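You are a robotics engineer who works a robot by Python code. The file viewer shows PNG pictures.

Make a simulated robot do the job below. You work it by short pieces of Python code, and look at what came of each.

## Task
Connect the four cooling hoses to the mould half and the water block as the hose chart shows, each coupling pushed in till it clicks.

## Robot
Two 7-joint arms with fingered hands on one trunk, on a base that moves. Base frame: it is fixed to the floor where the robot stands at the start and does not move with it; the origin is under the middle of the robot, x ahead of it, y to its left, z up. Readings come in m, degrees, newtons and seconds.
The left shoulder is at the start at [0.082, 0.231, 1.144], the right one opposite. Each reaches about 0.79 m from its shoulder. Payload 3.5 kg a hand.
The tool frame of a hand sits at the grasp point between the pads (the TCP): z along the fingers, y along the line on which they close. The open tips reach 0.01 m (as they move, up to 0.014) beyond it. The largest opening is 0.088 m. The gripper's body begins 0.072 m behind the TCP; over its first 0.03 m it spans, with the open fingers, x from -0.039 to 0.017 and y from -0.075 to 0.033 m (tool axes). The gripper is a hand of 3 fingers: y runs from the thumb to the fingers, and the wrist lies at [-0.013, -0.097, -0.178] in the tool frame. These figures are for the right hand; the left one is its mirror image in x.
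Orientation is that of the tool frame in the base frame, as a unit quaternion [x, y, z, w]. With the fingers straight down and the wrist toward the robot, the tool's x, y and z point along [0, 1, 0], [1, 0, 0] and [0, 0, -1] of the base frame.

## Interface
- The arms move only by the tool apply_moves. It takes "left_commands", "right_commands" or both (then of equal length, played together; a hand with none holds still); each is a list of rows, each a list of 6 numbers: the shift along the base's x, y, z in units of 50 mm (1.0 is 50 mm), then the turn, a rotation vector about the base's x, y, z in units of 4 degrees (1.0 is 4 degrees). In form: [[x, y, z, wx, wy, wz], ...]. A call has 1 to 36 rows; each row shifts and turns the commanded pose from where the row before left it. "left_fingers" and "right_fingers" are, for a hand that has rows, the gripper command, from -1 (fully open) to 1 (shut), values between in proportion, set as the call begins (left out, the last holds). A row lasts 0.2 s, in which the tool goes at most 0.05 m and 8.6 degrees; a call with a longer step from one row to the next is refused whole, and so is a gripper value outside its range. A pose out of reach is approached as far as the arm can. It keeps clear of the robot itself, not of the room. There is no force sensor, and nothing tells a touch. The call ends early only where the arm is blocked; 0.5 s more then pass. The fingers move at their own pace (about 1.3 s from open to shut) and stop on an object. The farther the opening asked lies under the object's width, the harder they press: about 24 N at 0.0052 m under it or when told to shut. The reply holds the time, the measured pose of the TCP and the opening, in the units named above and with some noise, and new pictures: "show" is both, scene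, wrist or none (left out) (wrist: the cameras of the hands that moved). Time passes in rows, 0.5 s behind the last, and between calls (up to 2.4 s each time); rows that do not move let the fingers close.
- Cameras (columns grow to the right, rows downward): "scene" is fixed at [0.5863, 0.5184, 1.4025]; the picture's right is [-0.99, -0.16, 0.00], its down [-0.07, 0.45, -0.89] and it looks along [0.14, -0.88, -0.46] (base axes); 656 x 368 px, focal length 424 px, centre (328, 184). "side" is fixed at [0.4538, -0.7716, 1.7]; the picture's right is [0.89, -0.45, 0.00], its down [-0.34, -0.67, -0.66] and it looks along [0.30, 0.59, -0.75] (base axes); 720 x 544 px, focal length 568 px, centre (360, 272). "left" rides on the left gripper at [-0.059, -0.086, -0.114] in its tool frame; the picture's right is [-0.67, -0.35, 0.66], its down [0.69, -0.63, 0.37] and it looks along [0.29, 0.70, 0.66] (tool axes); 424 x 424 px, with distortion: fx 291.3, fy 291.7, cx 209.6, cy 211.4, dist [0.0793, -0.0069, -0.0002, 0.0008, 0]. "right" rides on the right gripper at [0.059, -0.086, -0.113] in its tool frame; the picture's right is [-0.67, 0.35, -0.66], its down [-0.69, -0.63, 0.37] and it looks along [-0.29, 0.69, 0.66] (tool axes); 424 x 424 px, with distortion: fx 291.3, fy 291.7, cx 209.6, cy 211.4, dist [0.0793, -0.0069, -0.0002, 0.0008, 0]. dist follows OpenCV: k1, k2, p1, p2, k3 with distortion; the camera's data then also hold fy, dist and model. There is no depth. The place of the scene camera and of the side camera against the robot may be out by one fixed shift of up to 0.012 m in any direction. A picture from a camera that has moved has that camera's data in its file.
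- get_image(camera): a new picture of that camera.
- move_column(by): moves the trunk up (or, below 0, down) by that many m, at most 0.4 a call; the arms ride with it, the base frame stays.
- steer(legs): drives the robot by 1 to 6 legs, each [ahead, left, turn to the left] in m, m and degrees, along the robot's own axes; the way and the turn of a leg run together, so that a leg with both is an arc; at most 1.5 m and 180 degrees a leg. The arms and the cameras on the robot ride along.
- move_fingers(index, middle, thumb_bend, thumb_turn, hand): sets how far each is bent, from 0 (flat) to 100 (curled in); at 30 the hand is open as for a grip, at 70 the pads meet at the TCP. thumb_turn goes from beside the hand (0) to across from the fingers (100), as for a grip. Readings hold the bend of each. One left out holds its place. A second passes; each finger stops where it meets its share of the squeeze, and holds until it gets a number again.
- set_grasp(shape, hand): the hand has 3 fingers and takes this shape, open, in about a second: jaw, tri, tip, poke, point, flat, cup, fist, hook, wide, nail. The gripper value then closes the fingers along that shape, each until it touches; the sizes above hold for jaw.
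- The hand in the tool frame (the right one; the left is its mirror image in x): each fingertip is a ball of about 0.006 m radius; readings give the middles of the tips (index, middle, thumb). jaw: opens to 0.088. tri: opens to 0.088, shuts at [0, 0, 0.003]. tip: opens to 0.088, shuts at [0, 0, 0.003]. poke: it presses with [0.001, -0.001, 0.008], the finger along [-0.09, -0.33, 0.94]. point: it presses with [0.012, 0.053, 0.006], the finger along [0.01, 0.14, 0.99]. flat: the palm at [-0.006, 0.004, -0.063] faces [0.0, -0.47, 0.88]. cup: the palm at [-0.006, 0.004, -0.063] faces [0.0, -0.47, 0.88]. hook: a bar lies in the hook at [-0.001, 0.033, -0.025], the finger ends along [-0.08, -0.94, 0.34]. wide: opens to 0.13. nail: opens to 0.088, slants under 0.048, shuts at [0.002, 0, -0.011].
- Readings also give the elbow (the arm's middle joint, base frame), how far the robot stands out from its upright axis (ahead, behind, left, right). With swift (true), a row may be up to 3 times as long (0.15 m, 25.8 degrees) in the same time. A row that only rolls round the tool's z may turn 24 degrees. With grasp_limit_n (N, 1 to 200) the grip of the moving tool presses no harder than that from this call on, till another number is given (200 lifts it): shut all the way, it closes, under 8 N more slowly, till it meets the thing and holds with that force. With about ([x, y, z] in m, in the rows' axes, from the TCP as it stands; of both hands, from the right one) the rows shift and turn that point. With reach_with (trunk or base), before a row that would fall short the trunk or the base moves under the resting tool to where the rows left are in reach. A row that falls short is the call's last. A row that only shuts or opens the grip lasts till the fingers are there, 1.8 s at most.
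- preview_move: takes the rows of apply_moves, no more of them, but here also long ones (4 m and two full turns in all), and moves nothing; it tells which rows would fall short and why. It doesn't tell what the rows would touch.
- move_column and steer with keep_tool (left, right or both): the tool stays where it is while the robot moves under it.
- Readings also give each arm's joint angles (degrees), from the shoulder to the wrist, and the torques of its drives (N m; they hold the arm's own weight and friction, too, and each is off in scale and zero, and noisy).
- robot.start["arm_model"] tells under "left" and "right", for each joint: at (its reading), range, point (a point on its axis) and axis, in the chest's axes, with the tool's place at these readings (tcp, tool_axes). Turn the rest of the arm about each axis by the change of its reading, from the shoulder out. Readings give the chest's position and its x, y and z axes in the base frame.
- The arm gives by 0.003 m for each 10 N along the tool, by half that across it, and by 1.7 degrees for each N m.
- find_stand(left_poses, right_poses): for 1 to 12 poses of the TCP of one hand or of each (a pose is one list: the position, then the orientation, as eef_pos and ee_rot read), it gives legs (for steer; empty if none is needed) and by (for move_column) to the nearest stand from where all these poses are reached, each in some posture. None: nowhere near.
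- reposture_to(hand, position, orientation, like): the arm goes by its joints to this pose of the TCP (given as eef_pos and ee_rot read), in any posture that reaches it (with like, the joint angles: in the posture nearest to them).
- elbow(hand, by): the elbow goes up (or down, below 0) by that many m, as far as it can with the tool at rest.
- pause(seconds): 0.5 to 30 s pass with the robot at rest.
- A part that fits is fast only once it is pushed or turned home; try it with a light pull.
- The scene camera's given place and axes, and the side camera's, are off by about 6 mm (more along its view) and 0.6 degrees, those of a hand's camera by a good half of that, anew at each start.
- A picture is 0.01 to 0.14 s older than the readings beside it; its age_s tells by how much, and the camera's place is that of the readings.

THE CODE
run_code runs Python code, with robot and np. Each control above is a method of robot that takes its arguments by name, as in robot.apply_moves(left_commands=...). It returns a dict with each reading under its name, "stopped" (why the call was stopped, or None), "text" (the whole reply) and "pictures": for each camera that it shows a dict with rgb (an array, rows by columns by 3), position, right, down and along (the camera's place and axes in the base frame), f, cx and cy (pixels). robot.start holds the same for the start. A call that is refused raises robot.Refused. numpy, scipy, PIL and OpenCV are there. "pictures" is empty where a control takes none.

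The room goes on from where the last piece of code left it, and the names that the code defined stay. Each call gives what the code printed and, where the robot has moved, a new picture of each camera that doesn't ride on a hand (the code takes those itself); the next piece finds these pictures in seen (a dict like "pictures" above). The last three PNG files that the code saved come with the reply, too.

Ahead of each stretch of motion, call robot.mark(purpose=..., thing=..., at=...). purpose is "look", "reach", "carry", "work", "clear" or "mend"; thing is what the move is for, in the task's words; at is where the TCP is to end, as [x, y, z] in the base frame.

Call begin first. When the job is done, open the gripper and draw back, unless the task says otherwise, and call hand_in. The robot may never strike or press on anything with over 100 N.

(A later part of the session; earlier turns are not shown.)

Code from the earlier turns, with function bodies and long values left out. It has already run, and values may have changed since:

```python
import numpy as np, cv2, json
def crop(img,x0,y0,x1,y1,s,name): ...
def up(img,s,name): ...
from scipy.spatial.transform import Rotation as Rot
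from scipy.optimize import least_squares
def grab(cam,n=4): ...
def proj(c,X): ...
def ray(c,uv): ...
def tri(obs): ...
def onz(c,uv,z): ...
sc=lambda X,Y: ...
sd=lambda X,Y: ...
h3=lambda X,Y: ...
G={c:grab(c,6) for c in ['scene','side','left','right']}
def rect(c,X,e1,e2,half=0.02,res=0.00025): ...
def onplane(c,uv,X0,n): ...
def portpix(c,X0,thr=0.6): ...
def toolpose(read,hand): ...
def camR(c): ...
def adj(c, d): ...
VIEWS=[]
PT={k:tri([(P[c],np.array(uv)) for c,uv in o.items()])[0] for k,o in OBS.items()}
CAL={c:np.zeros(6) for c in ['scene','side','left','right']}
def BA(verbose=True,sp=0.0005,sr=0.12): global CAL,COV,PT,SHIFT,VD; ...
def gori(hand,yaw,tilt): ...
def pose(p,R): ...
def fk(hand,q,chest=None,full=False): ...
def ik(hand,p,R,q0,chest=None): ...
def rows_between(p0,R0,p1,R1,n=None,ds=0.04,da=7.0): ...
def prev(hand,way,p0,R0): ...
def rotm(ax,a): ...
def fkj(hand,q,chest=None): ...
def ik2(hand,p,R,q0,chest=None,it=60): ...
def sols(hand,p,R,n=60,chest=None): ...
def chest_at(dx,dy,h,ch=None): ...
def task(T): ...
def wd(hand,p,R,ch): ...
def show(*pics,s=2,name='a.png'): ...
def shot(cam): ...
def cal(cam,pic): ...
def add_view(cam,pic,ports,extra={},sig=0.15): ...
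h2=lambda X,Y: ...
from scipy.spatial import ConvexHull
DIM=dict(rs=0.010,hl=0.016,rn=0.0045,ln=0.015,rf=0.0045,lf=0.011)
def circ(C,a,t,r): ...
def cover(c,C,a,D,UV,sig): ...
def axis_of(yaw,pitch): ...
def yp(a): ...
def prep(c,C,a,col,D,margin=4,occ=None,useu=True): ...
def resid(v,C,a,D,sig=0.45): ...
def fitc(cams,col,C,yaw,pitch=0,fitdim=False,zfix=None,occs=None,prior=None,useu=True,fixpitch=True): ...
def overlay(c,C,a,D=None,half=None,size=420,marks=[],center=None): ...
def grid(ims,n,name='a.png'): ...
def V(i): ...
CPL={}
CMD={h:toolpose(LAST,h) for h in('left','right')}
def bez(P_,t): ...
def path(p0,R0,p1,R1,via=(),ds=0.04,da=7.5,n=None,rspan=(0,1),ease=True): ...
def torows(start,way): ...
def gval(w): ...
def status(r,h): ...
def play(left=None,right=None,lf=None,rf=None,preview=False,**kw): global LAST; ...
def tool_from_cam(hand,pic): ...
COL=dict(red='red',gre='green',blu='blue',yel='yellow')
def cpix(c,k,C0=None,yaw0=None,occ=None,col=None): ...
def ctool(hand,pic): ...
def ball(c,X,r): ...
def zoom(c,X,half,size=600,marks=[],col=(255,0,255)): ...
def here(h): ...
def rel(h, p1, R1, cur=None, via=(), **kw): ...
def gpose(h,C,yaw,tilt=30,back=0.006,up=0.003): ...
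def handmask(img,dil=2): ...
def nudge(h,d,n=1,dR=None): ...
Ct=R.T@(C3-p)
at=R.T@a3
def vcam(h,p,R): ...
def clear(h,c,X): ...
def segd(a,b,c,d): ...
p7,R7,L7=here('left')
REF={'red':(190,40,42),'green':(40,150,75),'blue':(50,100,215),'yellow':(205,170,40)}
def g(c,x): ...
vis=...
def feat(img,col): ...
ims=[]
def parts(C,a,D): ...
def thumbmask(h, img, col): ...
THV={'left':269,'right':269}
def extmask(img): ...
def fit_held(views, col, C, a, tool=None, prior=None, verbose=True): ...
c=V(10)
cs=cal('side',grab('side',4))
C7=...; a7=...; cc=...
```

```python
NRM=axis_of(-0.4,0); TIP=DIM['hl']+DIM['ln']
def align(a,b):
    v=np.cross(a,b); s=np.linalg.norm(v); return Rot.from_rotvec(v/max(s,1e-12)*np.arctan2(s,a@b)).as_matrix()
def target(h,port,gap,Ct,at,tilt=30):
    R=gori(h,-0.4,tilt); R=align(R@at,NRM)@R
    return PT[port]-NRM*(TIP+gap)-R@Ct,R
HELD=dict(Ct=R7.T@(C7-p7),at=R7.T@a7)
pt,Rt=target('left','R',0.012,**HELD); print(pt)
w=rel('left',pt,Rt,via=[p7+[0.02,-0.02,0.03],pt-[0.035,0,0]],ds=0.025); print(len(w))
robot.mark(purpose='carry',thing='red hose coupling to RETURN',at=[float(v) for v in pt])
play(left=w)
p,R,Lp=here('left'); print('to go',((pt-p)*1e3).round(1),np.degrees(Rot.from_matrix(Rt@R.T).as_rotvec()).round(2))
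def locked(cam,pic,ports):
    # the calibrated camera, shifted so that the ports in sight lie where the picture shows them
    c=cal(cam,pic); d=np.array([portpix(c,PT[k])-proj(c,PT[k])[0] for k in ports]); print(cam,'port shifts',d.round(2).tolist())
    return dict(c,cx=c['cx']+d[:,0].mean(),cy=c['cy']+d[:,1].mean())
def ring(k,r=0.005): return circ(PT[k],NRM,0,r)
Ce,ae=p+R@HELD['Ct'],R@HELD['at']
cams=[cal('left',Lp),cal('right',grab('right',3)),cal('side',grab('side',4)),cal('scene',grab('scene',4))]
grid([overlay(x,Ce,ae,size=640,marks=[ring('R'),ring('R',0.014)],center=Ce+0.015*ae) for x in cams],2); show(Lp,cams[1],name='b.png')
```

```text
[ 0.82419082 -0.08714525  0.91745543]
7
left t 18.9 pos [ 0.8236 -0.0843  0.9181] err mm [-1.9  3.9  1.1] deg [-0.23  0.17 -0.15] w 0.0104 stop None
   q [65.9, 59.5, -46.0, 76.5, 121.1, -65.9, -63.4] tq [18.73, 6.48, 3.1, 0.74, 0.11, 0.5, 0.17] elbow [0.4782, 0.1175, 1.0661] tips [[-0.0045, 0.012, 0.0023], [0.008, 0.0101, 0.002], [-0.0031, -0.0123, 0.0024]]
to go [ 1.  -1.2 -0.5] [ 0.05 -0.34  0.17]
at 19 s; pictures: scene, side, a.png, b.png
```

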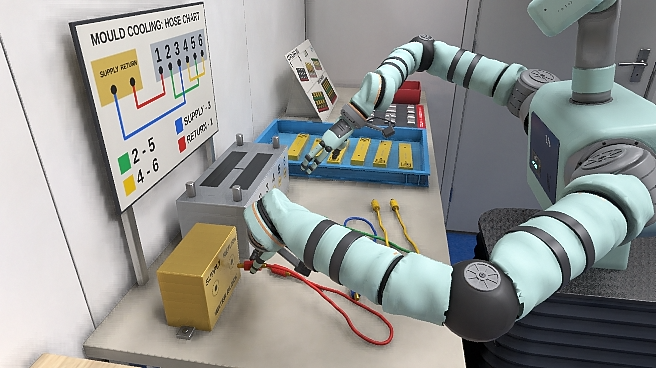

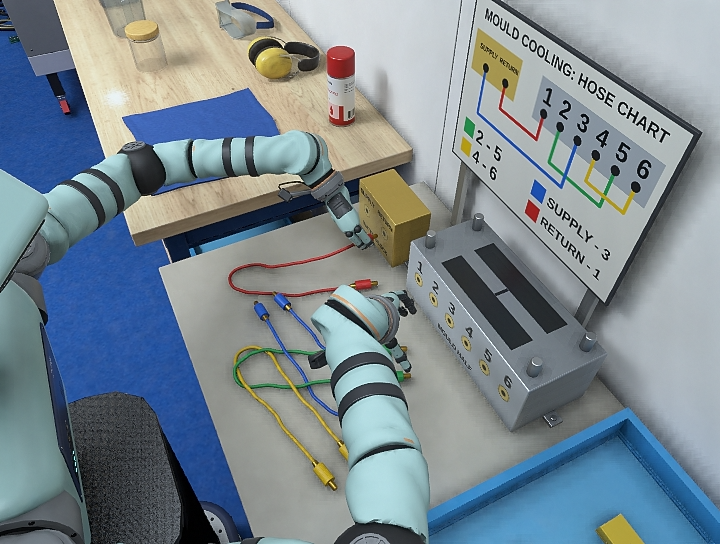

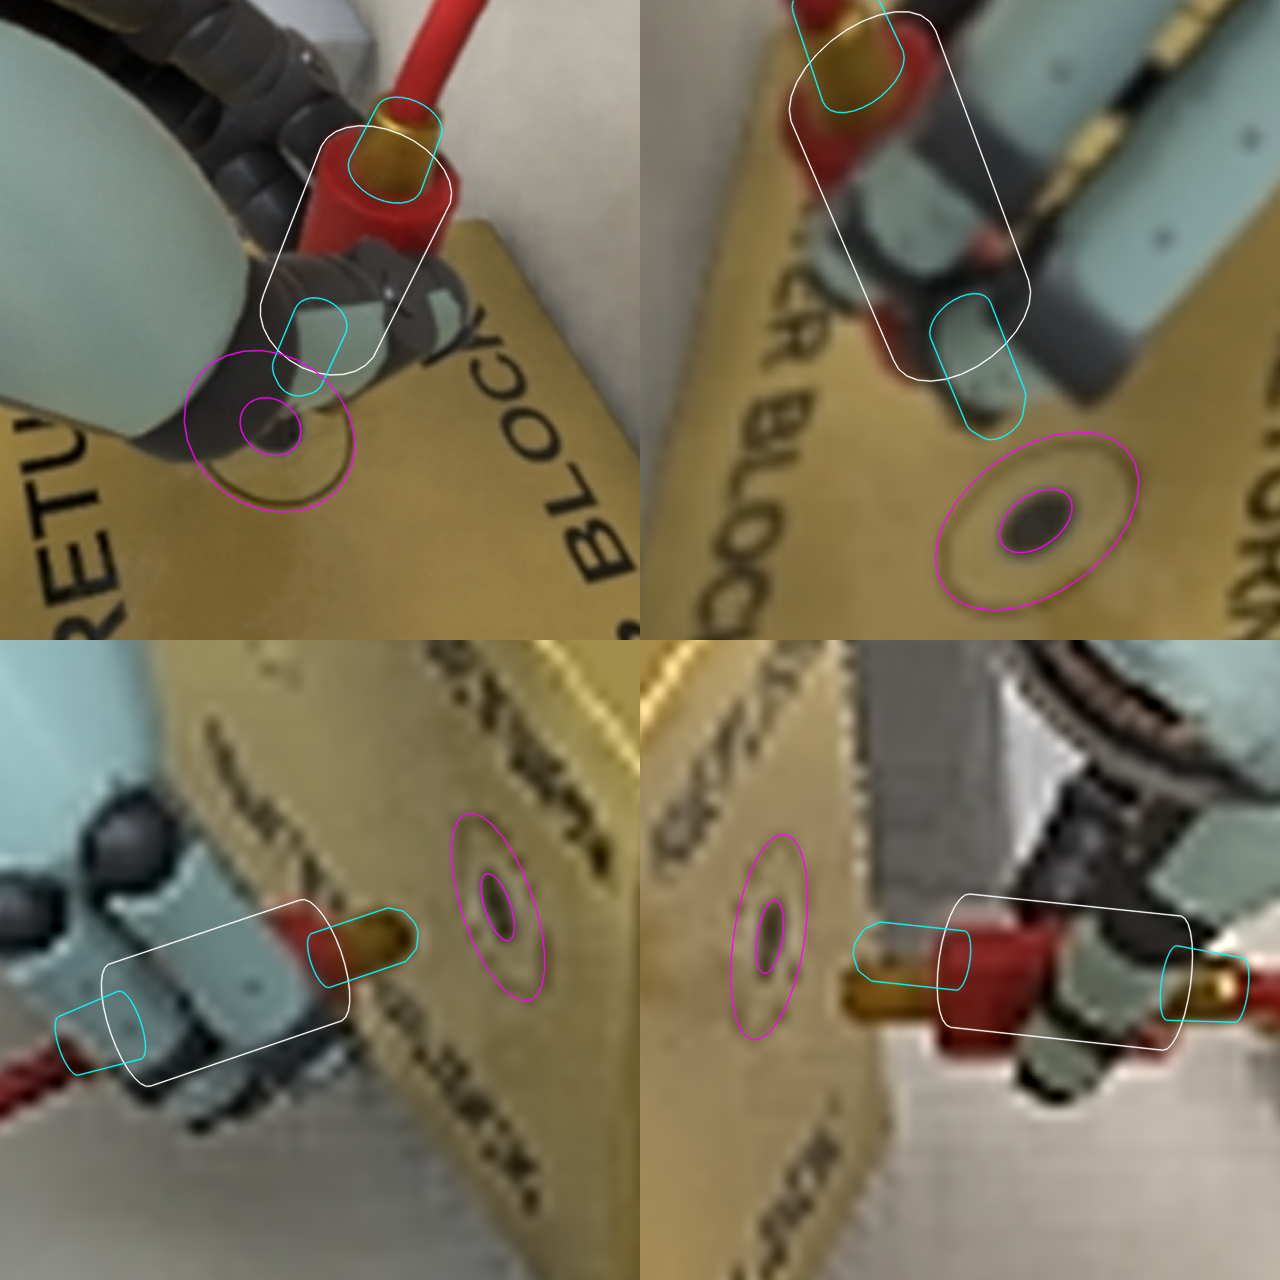

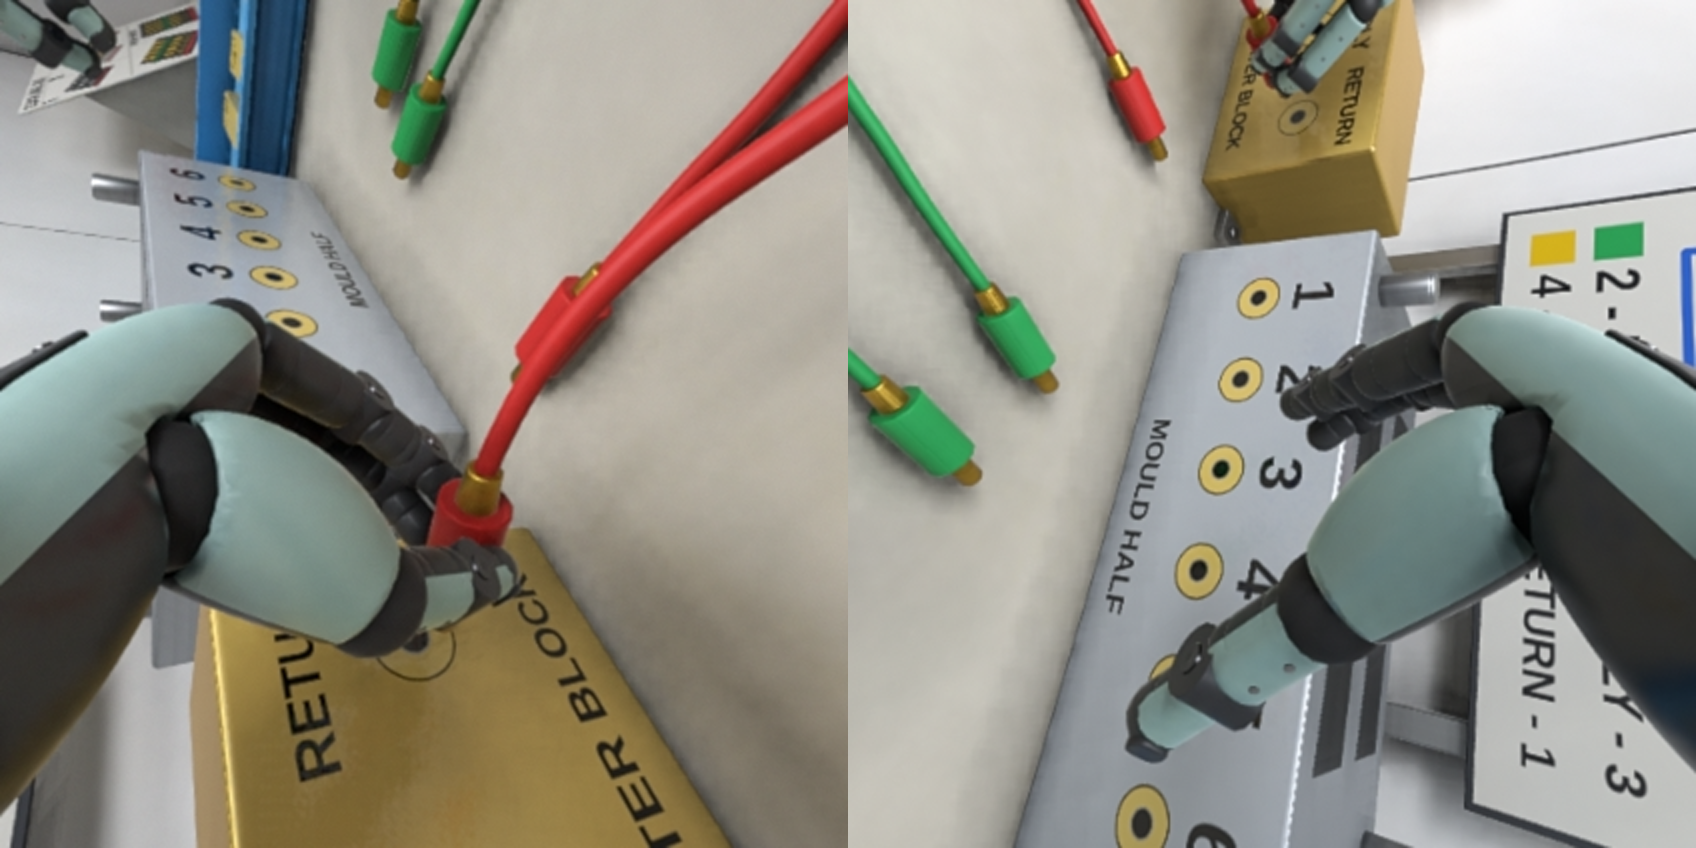

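```python
def ringlock(c,k,occ=None,r0=0.014):
    # shift of the picture from the port's thin dark outer ring (works when part of it is hidden)
    g=cv2.GaussianBlur(c['rgb'].astype(np.float32)[...,:2].mean(2),(0,0),0.5); th=np.linspace(0,2*np.pi,72,endpoint=False)
    e1=np.cross([0,0,1.],NRM); e2=np.array([0,0,1.]); rs=np.arange(0.0110,0.0171,0.0001); pts=[];dirs=[]
    for t in th:
        d=np.cos(t)*e1+np.sin(t)*e2; uv=proj(c,PT[k]+rs[:,None]*d).astype(np.float32)
        if uv.min()<1 or uv.max()>422: continue
        if occ is not None and occ[uv[:,1].round().astype(int),uv[:,0].round().astype(int)].any(): continue
        pr=cv2.remap(g,uv[None,:,0],uv[None,:,1],cv2.INTER_CUBIC)[0]; pr=pr-np.linspace(pr[0],pr[-1],len(pr)); i=pr.argmin()
        if pr[i]<-6 and 5<i<len(rs)-5:
            w=np.clip(pr/pr[i]-0.5,0,1); pts.append((w*rs).sum()/w.sum()); dirs.append([np.cos(t),np.sin(t)])
    pts=np.array(pts);dirs=np.array(dirs)
    s=least_squares(lambda x:np.r_[(dirs@x[:2]+x[2]-pts*1e3),(x[2]-r0*1e3)*3],[0,0,r0*1e3],loss='soft_l1',f_scale=0.15)
    X=PT[k]+(s.x[0]*e1+s.x[1]*e2)/1e3; print('ring',k,len(pts),s.x.round(2)); return proj(c,X)[0]
ringlock(V(10),'R'); ringlock(V(9),'R'); ringlock(V(7),'R'); ringlock(V(8),'4')
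occ=np.zeros((424,424),bool); occ[:317]=True; occ[:330,:205]=True
c=cal('left',Lp); uvR=ringlock(c,'R',occ); print(uvR,proj(c,PT['R']))
for k in '3456': print(k,portpix(c,PT[k])-proj(c,PT[k])[0])
```

```text
ring R 72 [ 0.16  0.   13.19]
ring R 72 [ 0.17 -0.04 13.2 ]
ring R 72 [ 0.16 -0.   13.19]
ring 4 72 [-0.17  0.13 13.13]
ring R 29 [-0.75 -0.14 13.5 ]
[205.21670967 317.35959086] [[205.43188687 318.52700184]]
3 [-0.50698909 -0.69953377]
4 [-0.51974332 -0.72027591]
5 [-0.5805961  -0.62081101]
6 [-0.16733941 -0.58723481]
at 19 s; pictures: none, as the robot has not moved
```

```python
def resect(cam,pic,obs,sp=0.0008,sr=0.12):
    # the pose of a hand camera for one picture, from ports in sight and its given place
    ks=list(obs)
    def f(d):
        c=adj(pic,CAL[cam]+d); e=(proj(c,np.array([PT[k] for k in ks]))-np.array([obs[k] for k in ks]))/0.2
        return np.r_[e.ravel(),d[:3]/sp,d[3:]/np.radians(sr)]
    s=least_squares(f,np.zeros(6),x_scale=0.001,loss='soft_l1',f_scale=2); print(cam,'resect',(s.x[:3]*1e3).round(2),np.degrees(s.x[3:]).round(2),'res px',(s.fun[:-6]*0.2).round(2))
    return adj(pic,CAL[cam]+s.x)
c=cal('left',Lp); obs={k:portpix(c,PT[k]) for k in '345'}; obs['R']=ringlock(c,'R',occ,0.01317)
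cL=resect('left',Lp,obs)
def nip_prep(c,C,a,occ,ref):
    ps=parts(C,a,DIM); pn=proj(c,np.vstack(ps['n'])); psl=proj(c,np.vstack(ps['s']))
    x0,y0=(np.floor(pn.min(0))-4).astype(int); x1,y1=(np.ceil(pn.max(0))+4).astype(int)
    X,Y=np.meshgrid(np.arange(x0,x1+1),np.arange(y0,y1+1)); UV=np.stack([X.ravel(),Y.ravel()],1).astype(float)
    dn=(UV@ConvexHull(pn).equations[:,:2].T+ConvexHull(pn).equations[:,2]).max(1); ds=(UV@ConvexHull(psl).equations[:,:2].T+ConvexHull(psl).equations[:,2]).max(1)
    keep=(dn<2.6)&(ds>1.0)
    if occ is not None: keep&=~occ[Y.ravel(),X.ravel()]
    UV=UV[keep]; ii=UV.astype(int); I=c['rgb'][ii[:,1],ii[:,0]].astype(float)
    B=ref[ii[:,1],ii[:,0]].astype(float) if ref is not None else np.tile(np.median(I[dn[keep]>1.2],0),(len(I),1))
    return dict(UV=UV,I=I,B=B)
def nip_res(c,w,C,a,sig=0.3):
    E=ConvexHull(proj(c,np.vstack(parts(C,a,DIM)['n']))).equations; cv=1/(1+np.exp(np.clip((w['UV']@E[:,:2].T+E[:,2]).max(1)/sig,-30,30)))
    A=np.zeros((len(cv),3,4)); A[:,:,0]=(1-cv)[:,None]*w['B']
    for j in range(3): A[:,j,1+j]=cv
    A=A.reshape(-1,4); sol=np.linalg.lstsq(A,w['I'].ravel(),rcond=None)[0]; return (A@sol-w['I'].ravel())/70
def fit_held(views,col,C,a,tool=None,verbose=True,loose=1):
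    # views: dict(c,occ,brass,shift,w,nip,ref)
    x=np.r_[C*1e3,yp(a),np.zeros(2*len(views))]; x00=x.copy()
    def cams(x): return [dict(v['c'],cx=v['c']['cx']+x[5+2*i],cy=v['c']['cy']+x[6+2*i]) for i,v in enumerate(views)]
    for sig in(1.0,0.7,0.45,0.45):
        C,a=x[:3]/1e3,axis_of(*x[3:5]); cc=cams(x)
        W=[prep(c,C,a,col,DIM,occ=v.get('occ'),useu=v.get('brass',False),margin=3) if v.get('w',1)>0 else None for c,v in zip(cc,views)]
        N=[nip_prep(c,C,a,v.get('nocc'),v.get('ref')) if v.get('nip') else None for c,v in zip(cc,views)]
        def f(x):
            C,a=x[:3]/1e3,axis_of(*x[3:5]); r=[]
            for i,(c,w,n,v) in enumerate(zip(cams(x),W,N,views)):
                if w is not None: w['c']=c; r.append(resid(w,C,a,DIM,sig)*v.get('w',1))
                r.append(x[5+2*i:7+2*i]/v['shift']*0.3)
                if n is not None and len(n['UV'])>8: r.append(nip_res(c,n,C,a,sig*0.7)*v['nip'])
            r.append((x[:5]-x00[:5])/np.array([4,4,4,8,8])*0.3/loose)
            if tool is not None:
                p,R=tool; r.append([((C-p)@R[:,1])*1e3/1.5*0.3,np.degrees(a@R[:,1])/6*0.3])
            return np.concatenate(r)
        def jac(x):
            f0=f(x); return np.stack([(f(x+0.02*e)-f0)/0.02 for e in np.eye(len(x))],1)
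        s=least_squares(f,x,jac,loss='soft_l1',f_scale=0.4,max_nfev=20); x=s.x
    if verbose: print('shifts px',x[5:].round(2),'sd',(0.3*np.sqrt(np.diag(np.linalg.inv(s.jac.T@s.jac)))[:5]).round(2))
    return x[:3]/1e3,axis_of(*x[3:5]),cams(x)
def report(C,a,port):
    t=C+TIP*a-PT[port]; e1=np.cross([0,0,1.],NRM); print('nipple tip from port %s: ahead %.1f left %.1f up %.1f mm; yaw %.1f pitch %.1f'%(port,t@NRM*1e3,t@e1*1e3,t[2]*1e3,yp(a)[0]+0.4,yp(a)[1]))
def fixedlock(cam,pic,k):
    c=cal(cam,pic); i={'scene':0,'side':1}[cam]; ks=[j for j in 'SR123456' if np.linalg.norm(PT[j]-PT[k])<0.12]
    d=np.mean([VIEWS[i]['obs'][j][0]-proj(c,PT[j])[0] for j in ks],0); return dict(c,cx=c['cx']+d[0],cy=c['cy']+d[1])
cS=fixedlock('side',cams[2],'R') if False else None
cS=fixedlock('side',grab('side',4),'R'); cC=fixedlock('scene',grab('scene',4),'R'); cR=locked('right',grab('right',3),'R1')
views=[dict(c=cL,occ=thumbmask('left',Lp['rgb'],'red'),brass=True,shift=0.5,w=0.7),dict(c=cR,occ=extmask(cR['rgb']),shift=0.2,w=0.6),
       dict(c=cS,occ=extmask(cS['rgb']),shift=0.15,nip=1,ref=G['side']['rgb']),dict(c=cC,occ=extmask(cC['rgb']),shift=0.15,nip=1,ref=G['scene']['rgb'])]
C8,a8,cc=fit_held(views,'red',Ce+[0,0.001,-0.001],axis_of(4,-6),tool=(p,R)); report(C8,a8,'R'); print((R.T@(C8-p)*1e3).round(1))
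grid([overlay(x,C8,a8,size=640,marks=[ring('R'),ring('R',0.01317)],center=C8+0.015*a8) for x in cc],2)
```

```text
ring R 29 [-0.37 -0.2  13.18]
left resect [-0.21  0.32  0.46] [-0.06  0.08  0.06] res px [ 0.05  0.04  0.01  0.05  0.02 -0.05 -0.05 -0.01]
right port shifts [[0.28, 0.3], [0.28, 0.31]]
shifts px [-0.13 -0.66  0.07 -0.03  0.16  0.35 -0.2   0.19] sd [0.24 0.26 0.21 0.46 0.39]
nipple tip from port R: ahead -12.3 left 5.2 up -2.8 mm; yaw 5.5 pitch -2.8
[ 2.1 -2.2  5.3]
at 19 s; pictures: a.png
```

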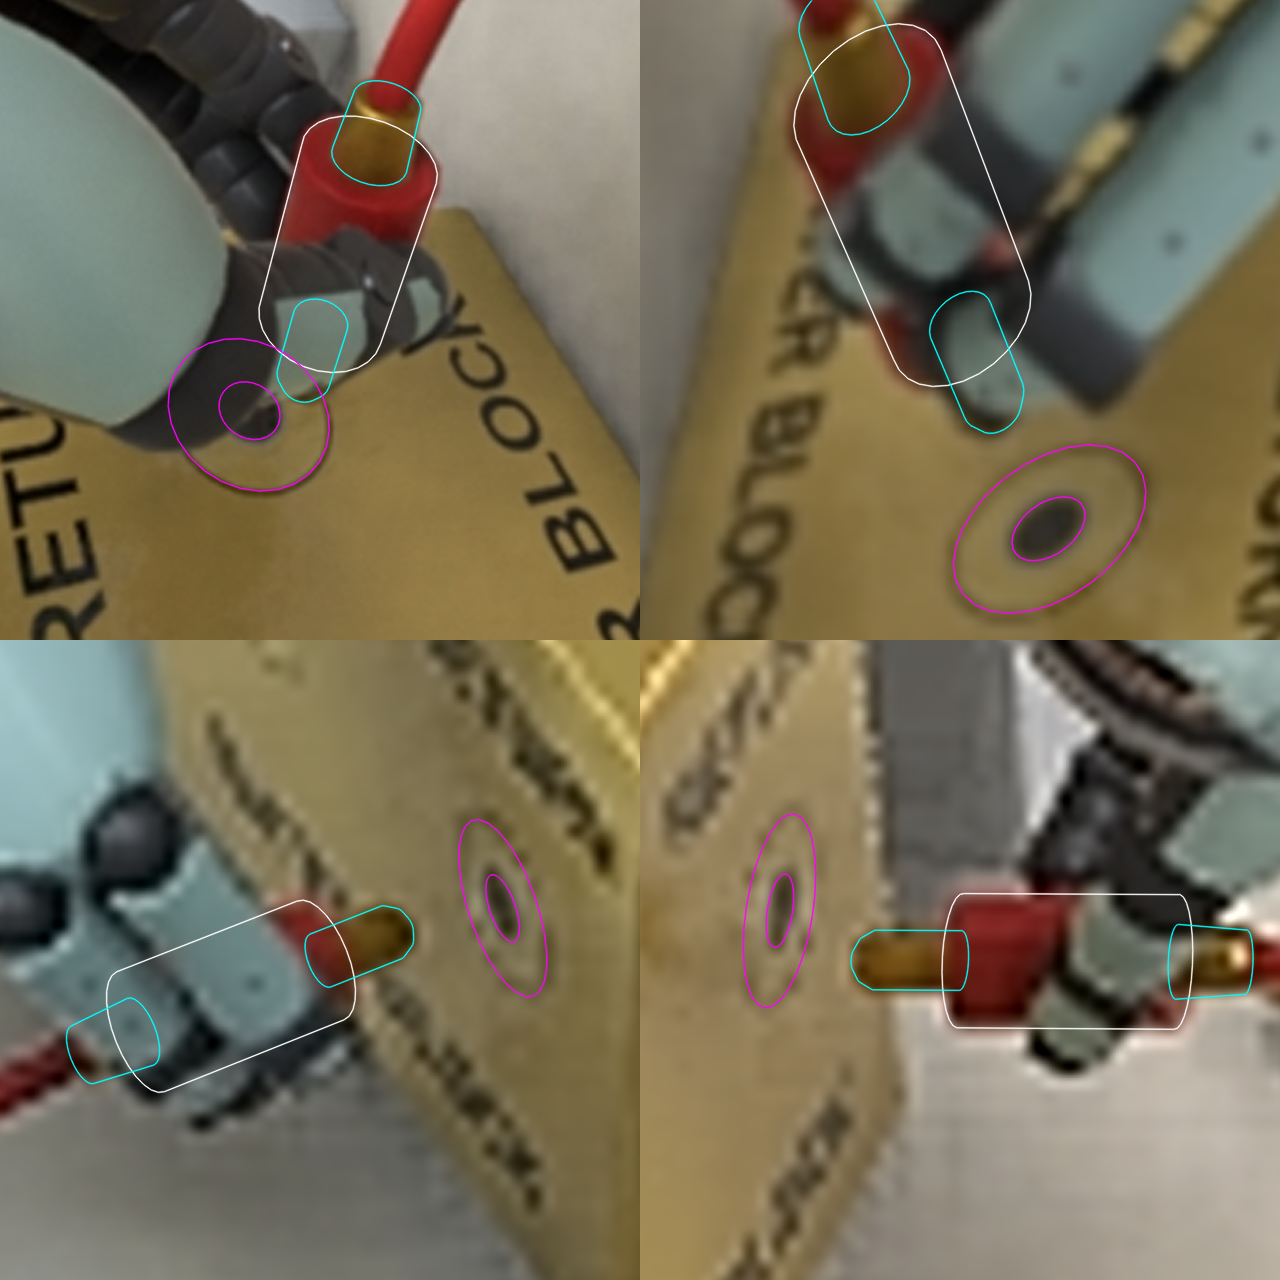

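```python
def aim(h,C,a,port,gap,n=3,off=(0,0)):
    # commanded rows that put the coupling on the port's axis with this gap before the nipple
    e1=np.cross([0,0,1.],NRM); Cn=PT[port]-NRM*(TIP+gap)+off[0]*e1+[0,0,off[1]]; dR=align(a,NRM); p,R=TOOL
    pn=Cn+dR@(p-C); pc,Rc=CMD[h]
    return path(pc,Rc,pc+(pn-p),dR@Rc,n=n)
TOOL=(p,R); HELD=dict(Ct=R.T@(C8-p),at=R.T@a8)
robot.mark(purpose='carry',thing='red hose coupling to RETURN',at=[0.833,-0.088,0.919])
play(left=aim('left',C8,a8,'R',0.003))
def look(h,col,port,own,oth=None,fixed=('side','scene'),ringocc=None,name='a.png',loose=1,init=None):
    global TOOL,HELD,CUR,PICS
    p,R,pic=here(h); c=cal(h,pic); obs={k:portpix(c,PT[k]) for k in own}
    if ringocc is not None: obs[port]=ringlock(c,port,ringocc,0.01317)
    cO=resect(h,pic,obs) if obs else c
    views=[dict(c=cO,occ=thumbmask(h,pic['rgb'],col),brass=True,shift=0.6 if obs else 1.5,w=0.7)]
    o='right' if h=='left' else 'left'
    if oth: cR=locked(o,grab(o,3),oth); views.append(dict(c=cR,occ=extmask(cR['rgb']),shift=0.2,w=0.6))
    for cam in fixed:
        cF=fixedlock(cam,grab(cam,4),port); views.append(dict(c=cF,occ=extmask(cF['rgb']),shift=0.15,nip=1,ref=G[cam]['rgb']))
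    C0,a0=init or (p+R@HELD['Ct'],R@HELD['at'])
    C,a,cc=fit_held(views,col,C0,a0,tool=(p,R),loose=loose); report(C,a,port); print('in tool',(R.T@(C-p)*1e3).round(1),'was',(HELD['Ct']*1e3).round(1),'axis',(R.T@a).round(3),'was',HELD['at'].round(3))
    TOOL=(p,R); HELD=dict(Ct=R.T@(C-p),at=R.T@a); CUR=(C,a); PICS=cc
    grid([overlay(x,C,a,size=640,marks=[ring(port),ring(port,0.01317)],center=C+0.015*a) for x in cc],2,name); return C,a
C9,a9=look('left','red','R','345','1')
```

```text
left t 20.0 pos [ 0.8336 -0.0861  0.9186] err mm [-0.6  4.1  0.4] deg [ 0.14  0.35 -0.1 ] w 0.0102 stop None
   q [66.2, 57.0, -44.0, 71.9, 124.5, -69.6, -72.0] tq [20.23, 6.27, 2.99, 0.55, 0.26, 0.37, 0.17] elbow [0.4873, 0.1098, 1.06] tips [[-0.0049, 0.012, 0.0032], [0.0077, 0.0102, 0.0028], [-0.0025, -0.0127, 0.003]]
left resect [-0.27  0.58  0.1 ] [-0.1  -0.02 -0.02] res px [-0.07 -0.01  0.05  0.05 -0.    0.  ]
right port shifts [[0.31, 0.28]]
shifts px [ 0.86 -0.51  0.29  0.09  0.13  0.25  0.   -0.04] sd [0.22 0.25 0.26 0.44 0.38]
nipple tip from port R: ahead -1.6 left -2.0 up 0.3 mm; yaw -3.6 pitch 0.3
in tool [ 3.7 -1.   5.8] was [ 2.1 -2.2  5.3] axis [ 0.85  -0.051  0.524] was [ 0.844 -0.111  0.525]
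at 20 s; pictures: scene, side, a.png
```

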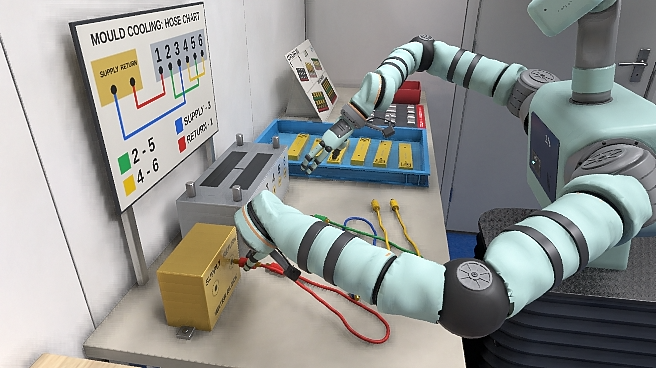

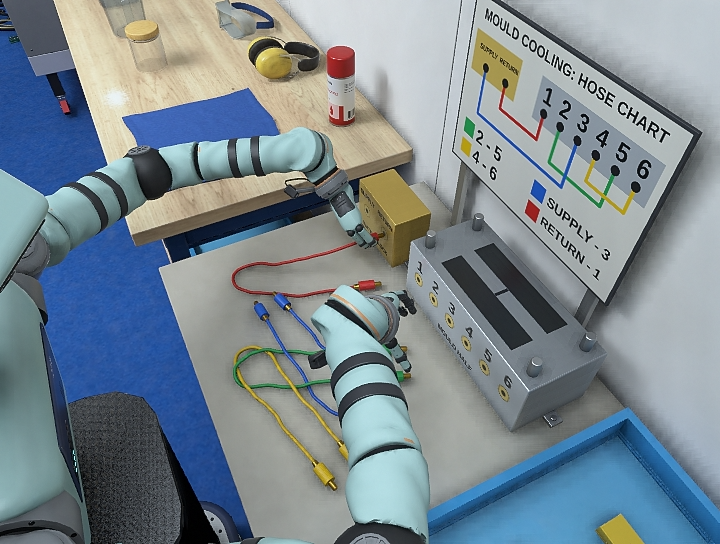

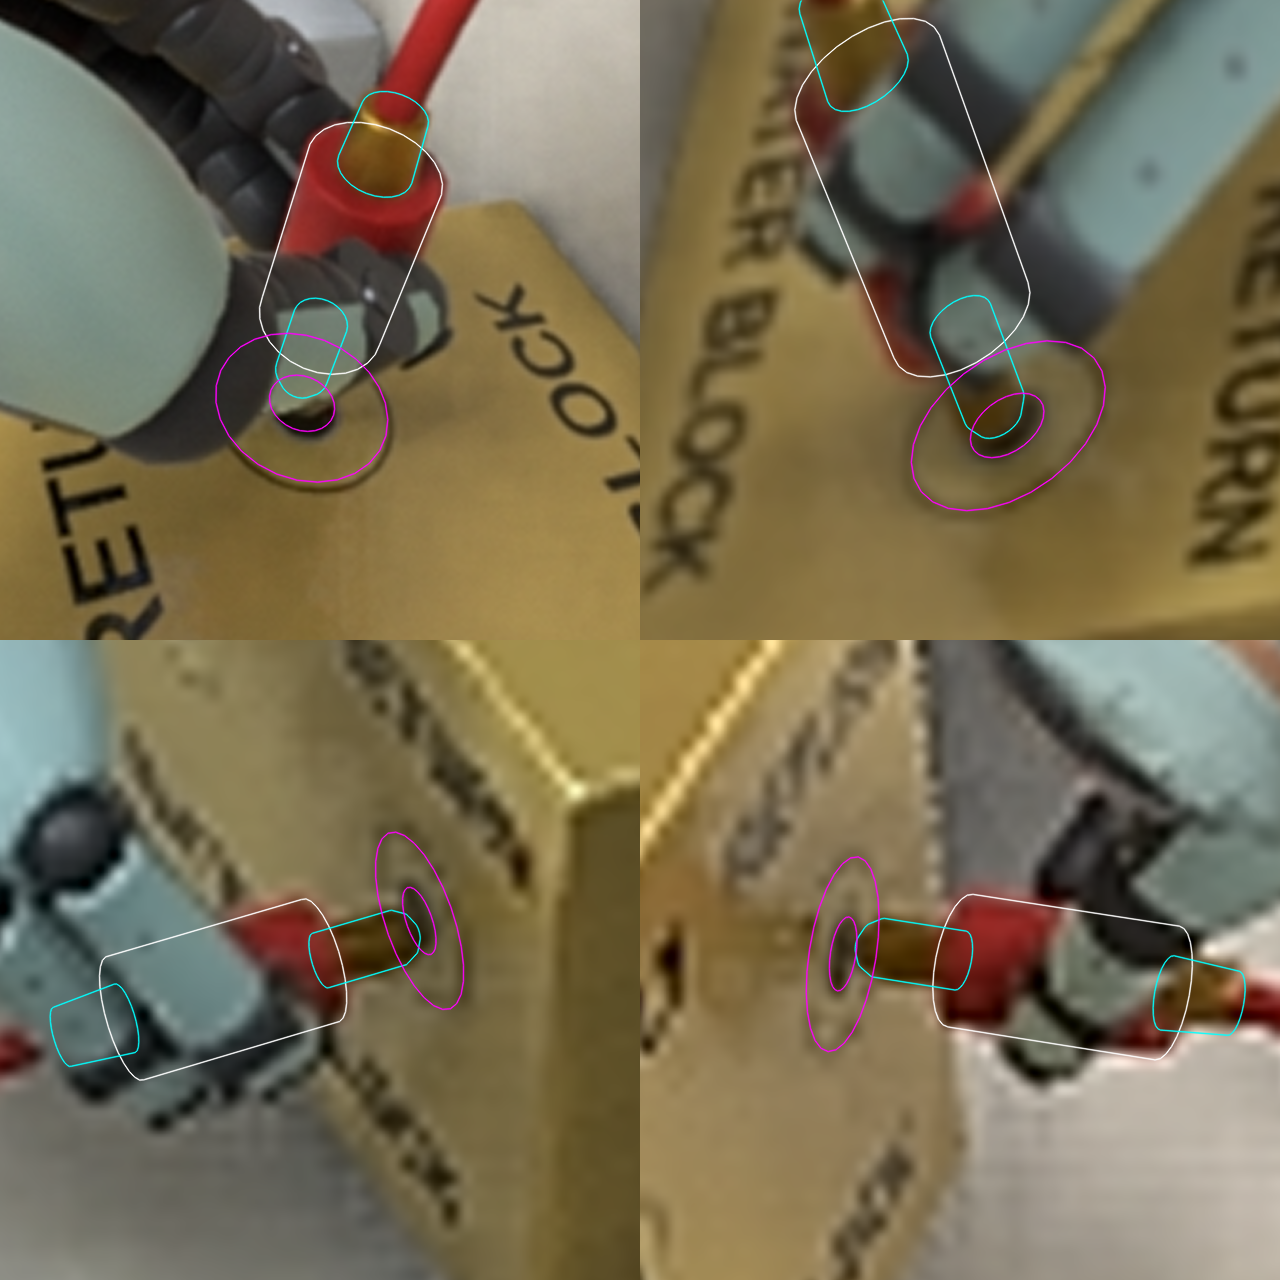

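```python
m=np.zeros((424,424),np.uint8)
cv2.fillPoly(m,[np.array([[0,190],[45,163],[110,146],[135,152],[195,185],[240,230],[262,250],[264,298],[249,307],[218,317],[208,326],[188,334],[170,330],[82,294],[0,408]],np.int32)],1)
CM={'left':m>0,'right':np.roll(m[:,::-1],-4,1)>0}
C9,a9=look('left','red','R','345','1',ringocc=CM['left'])
```

```text
ring R 29 [ 0.33 -1.22 13.19]
left resect [-1.21  0.13  1.38] [-0.11  0.03  0.04] res px [ 0.1   0.08  0.04  0.04 -0.05 -0.03 -0.08 -0.04]
right port shifts [[0.31, 0.28]]
shifts px [-0.35 -1.03  0.2   0.1   0.07  0.23 -0.03  0.18] sd [0.23 0.27 0.24 0.44 0.39]
nipple tip from port R: ahead -1.6 left -2.4 up 0.5 mm; yaw -3.8 pitch 0.1
in tool [ 3.9 -0.8  5.5] was [ 3.7 -1.   5.8] axis [ 0.849 -0.047  0.526] was [ 0.85  -0.051  0.524]
at 20 s; pictures: a.png
```

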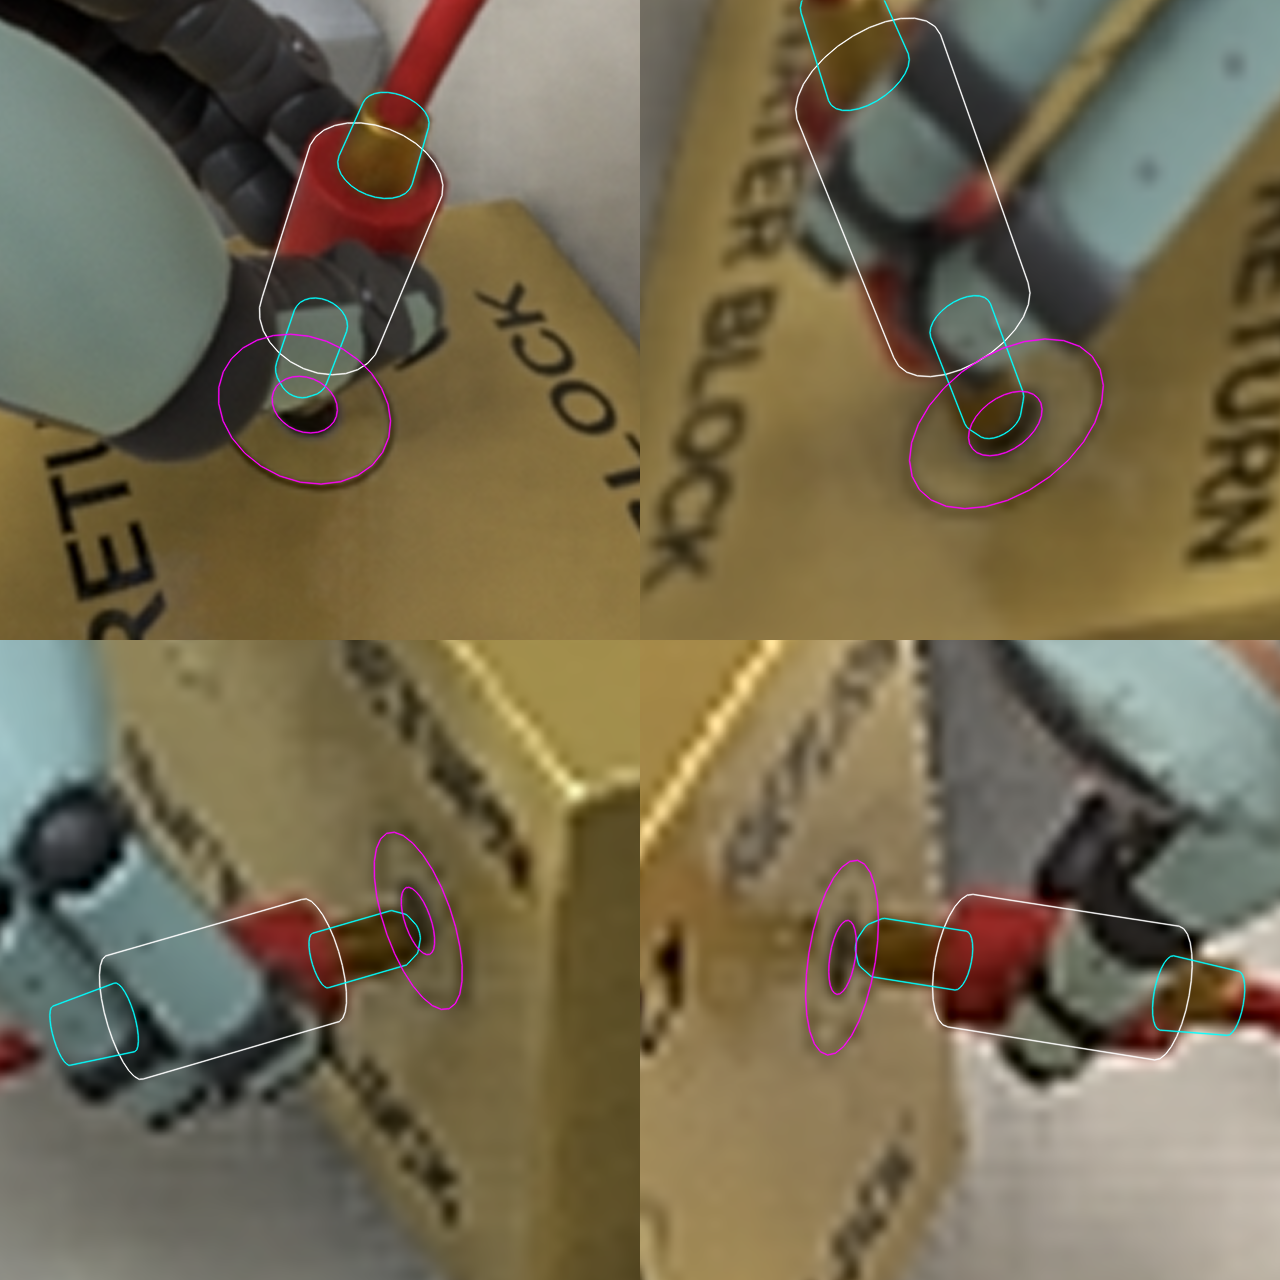

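```python
robot.mark(purpose='work',thing='red hose coupling into RETURN',at=[0.850,-0.086,0.919])
aa=a9*0.8+NRM*0.2; aa/=np.linalg.norm(aa)
def seq(h,first,adv,n):
    p,R=first[-1]; return list(first)+[(p+NRM*adv*(i+1)/n,R) for i in range(n)]
w=aim('left',C9,aa,'R',0.0016,n=2,off=(0,0.0001)); 
play(left=seq('left',w,0.0056,3))
C9,a9=look('left','red','R','345','1',ringocc=CM['left'])
```

```text
left t 21.7 pos [ 0.8379 -0.0874  0.9187] err mm [-1.9  2.7  0.9] deg [-0.21  0.28 -0.27] w 0.0108 stop None
   q [66.5, 56.8, -44.6, 72.1, 122.0, -67.3, -69.2] tq [19.81, 7.08, 3.12, 0.46, -0.18, 0.44, 0.14] elbow [0.4856, 0.1083, 1.0616] tips [[-0.0006, 0.0121, 0.0027], [0.0088, 0.0108, 0.002], [-0.0012, -0.0127, 0.0033]]
ring R 23 [ 0.1   0.31 13.17]
left resect [ 0.1  -0.1   1.49] [-0.15  0.05 -0.05] res px [ 0.02  0.02  0.05  0.07 -0.05  0.04 -0.01 -0.06]
right port shifts [[0.02, -0.54]]
shifts px [-0.69 -0.42  0.    0.12 -0.04  0.39 -0.09  0.26] sd [0.22 0.28 0.26 0.5  0.43]
nipple tip from port R: ahead 3.0 left 0.2 up 0.9 mm; yaw 1.9 pitch -0.2
in tool [ 3.3 -1.2  5.7] was [ 3.9 -0.8  5.5] axis [ 0.846 -0.096  0.525] was [ 0.849 -0.047  0.526]
at 22 s; pictures: scene, side, a.png
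```

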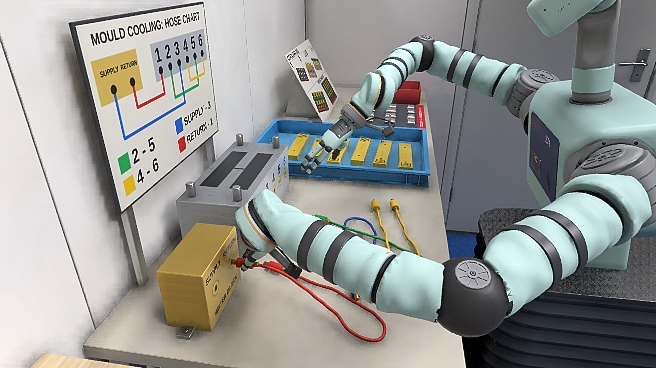

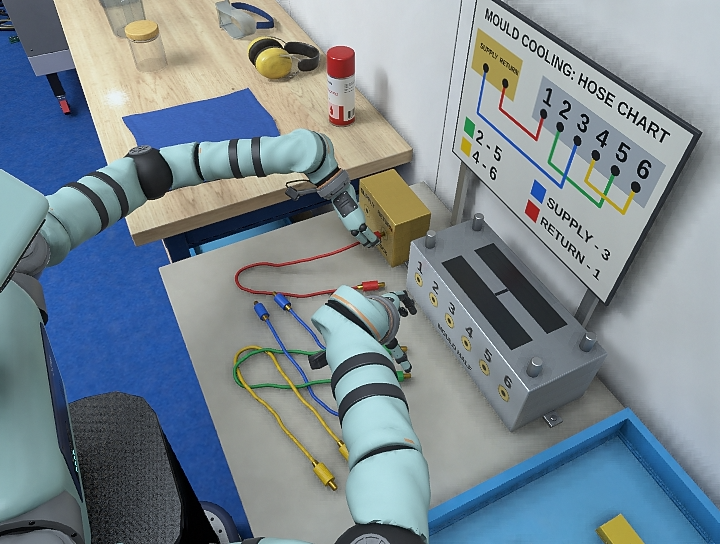

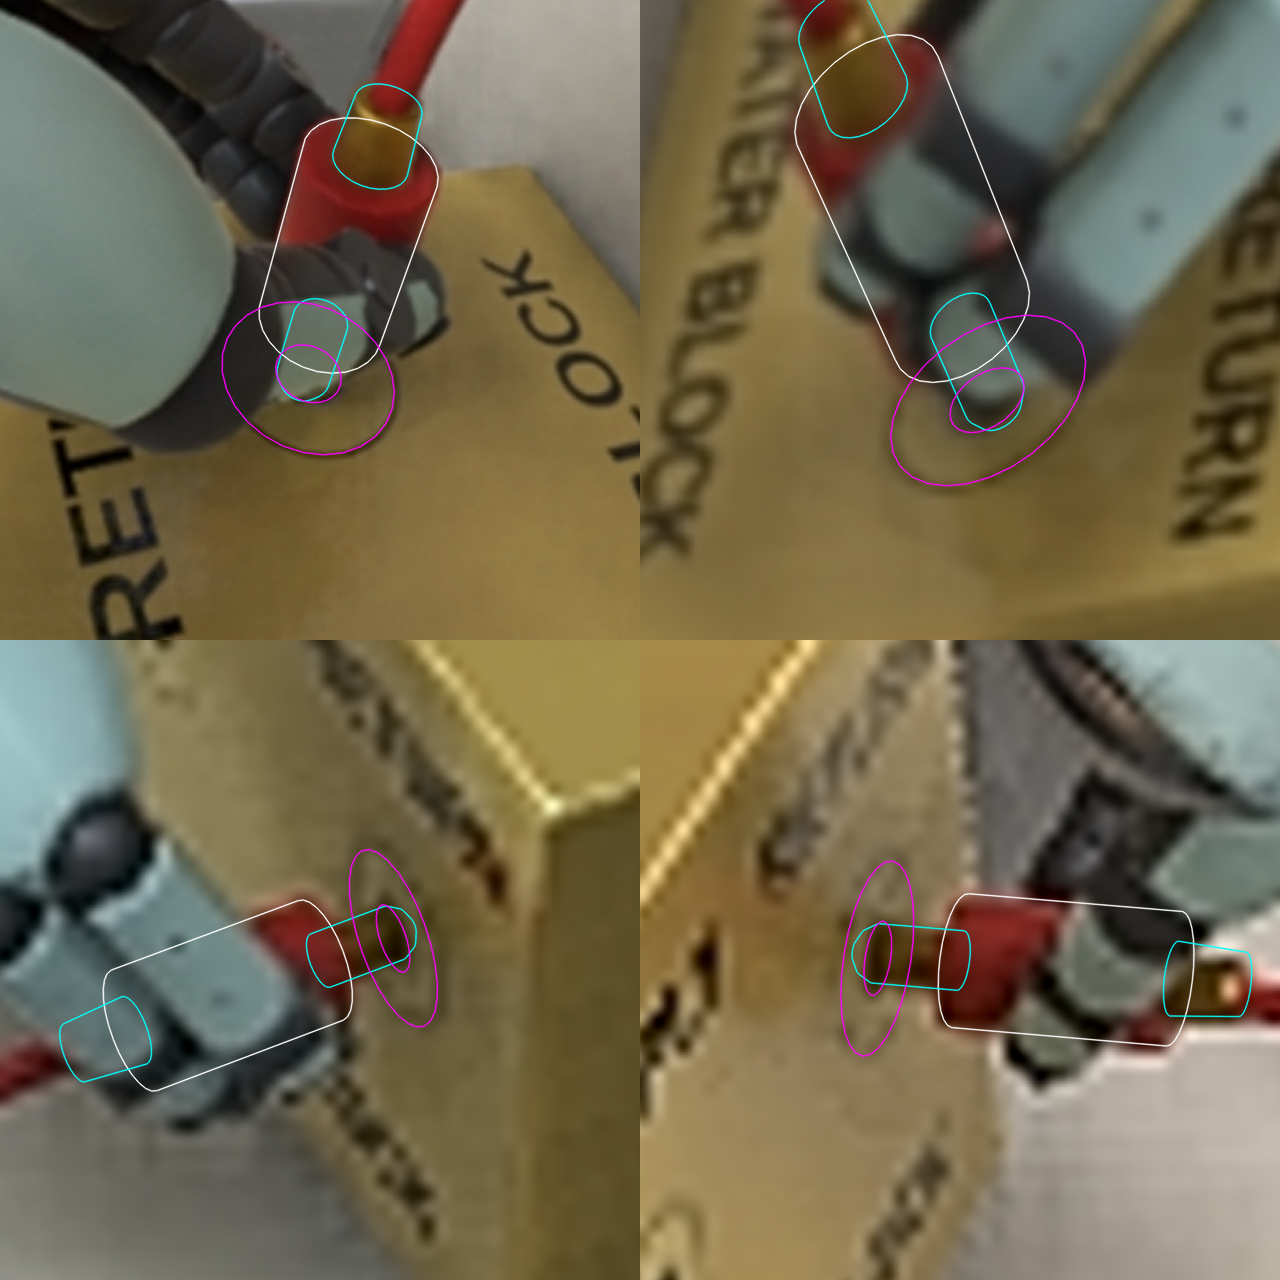

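```python
play(left=nudge('left',NRM*0.0135+[0,0,-0.0006],6))
C9,a9=look('left','red','R','345','1')
```

```text
left t 23.5 pos [ 0.8454 -0.0885  0.9203] err mm [-7.9  1.7  3.1] deg [-0.04  0.42 -0.46] w 0.0104 stop None
   q [68.1, 54.4, -44.6, 67.5, 122.6, -69.0, -70.8] tq [25.33, 7.36, 4.37, -1.75, -1.13, 2.43, -0.25] elbow [0.4965, 0.0957, 1.0584] tips [[-0.0006, 0.0121, 0.0027], [0.0083, 0.0103, 0.0017], [-0.0024, -0.0118, 0.0032]]
left resect [0.89 0.58 0.33] [-0.09  0.1  -0.  ] res px [ 0.06  0.02  0.07  0.02 -0.08  0.  ]
right port shifts [[-1.3, -1.06]]
shifts px [ 0.48  0.47 -0.02  0.08 -0.02  0.34 -0.04 -0.13] sd [0.22 0.28 0.25 0.56 0.46]
nipple tip from port R: ahead 9.2 left 0.2 up 2.2 mm; yaw 3.7 pitch 0.5
in tool [ 1.4 -2.2  4.1] was [ 3.3 -1.2  5.7] axis [ 0.849 -0.13   0.512] was [ 0.846 -0.096  0.525]
at 24 s; pictures: scene, side, a.png
```

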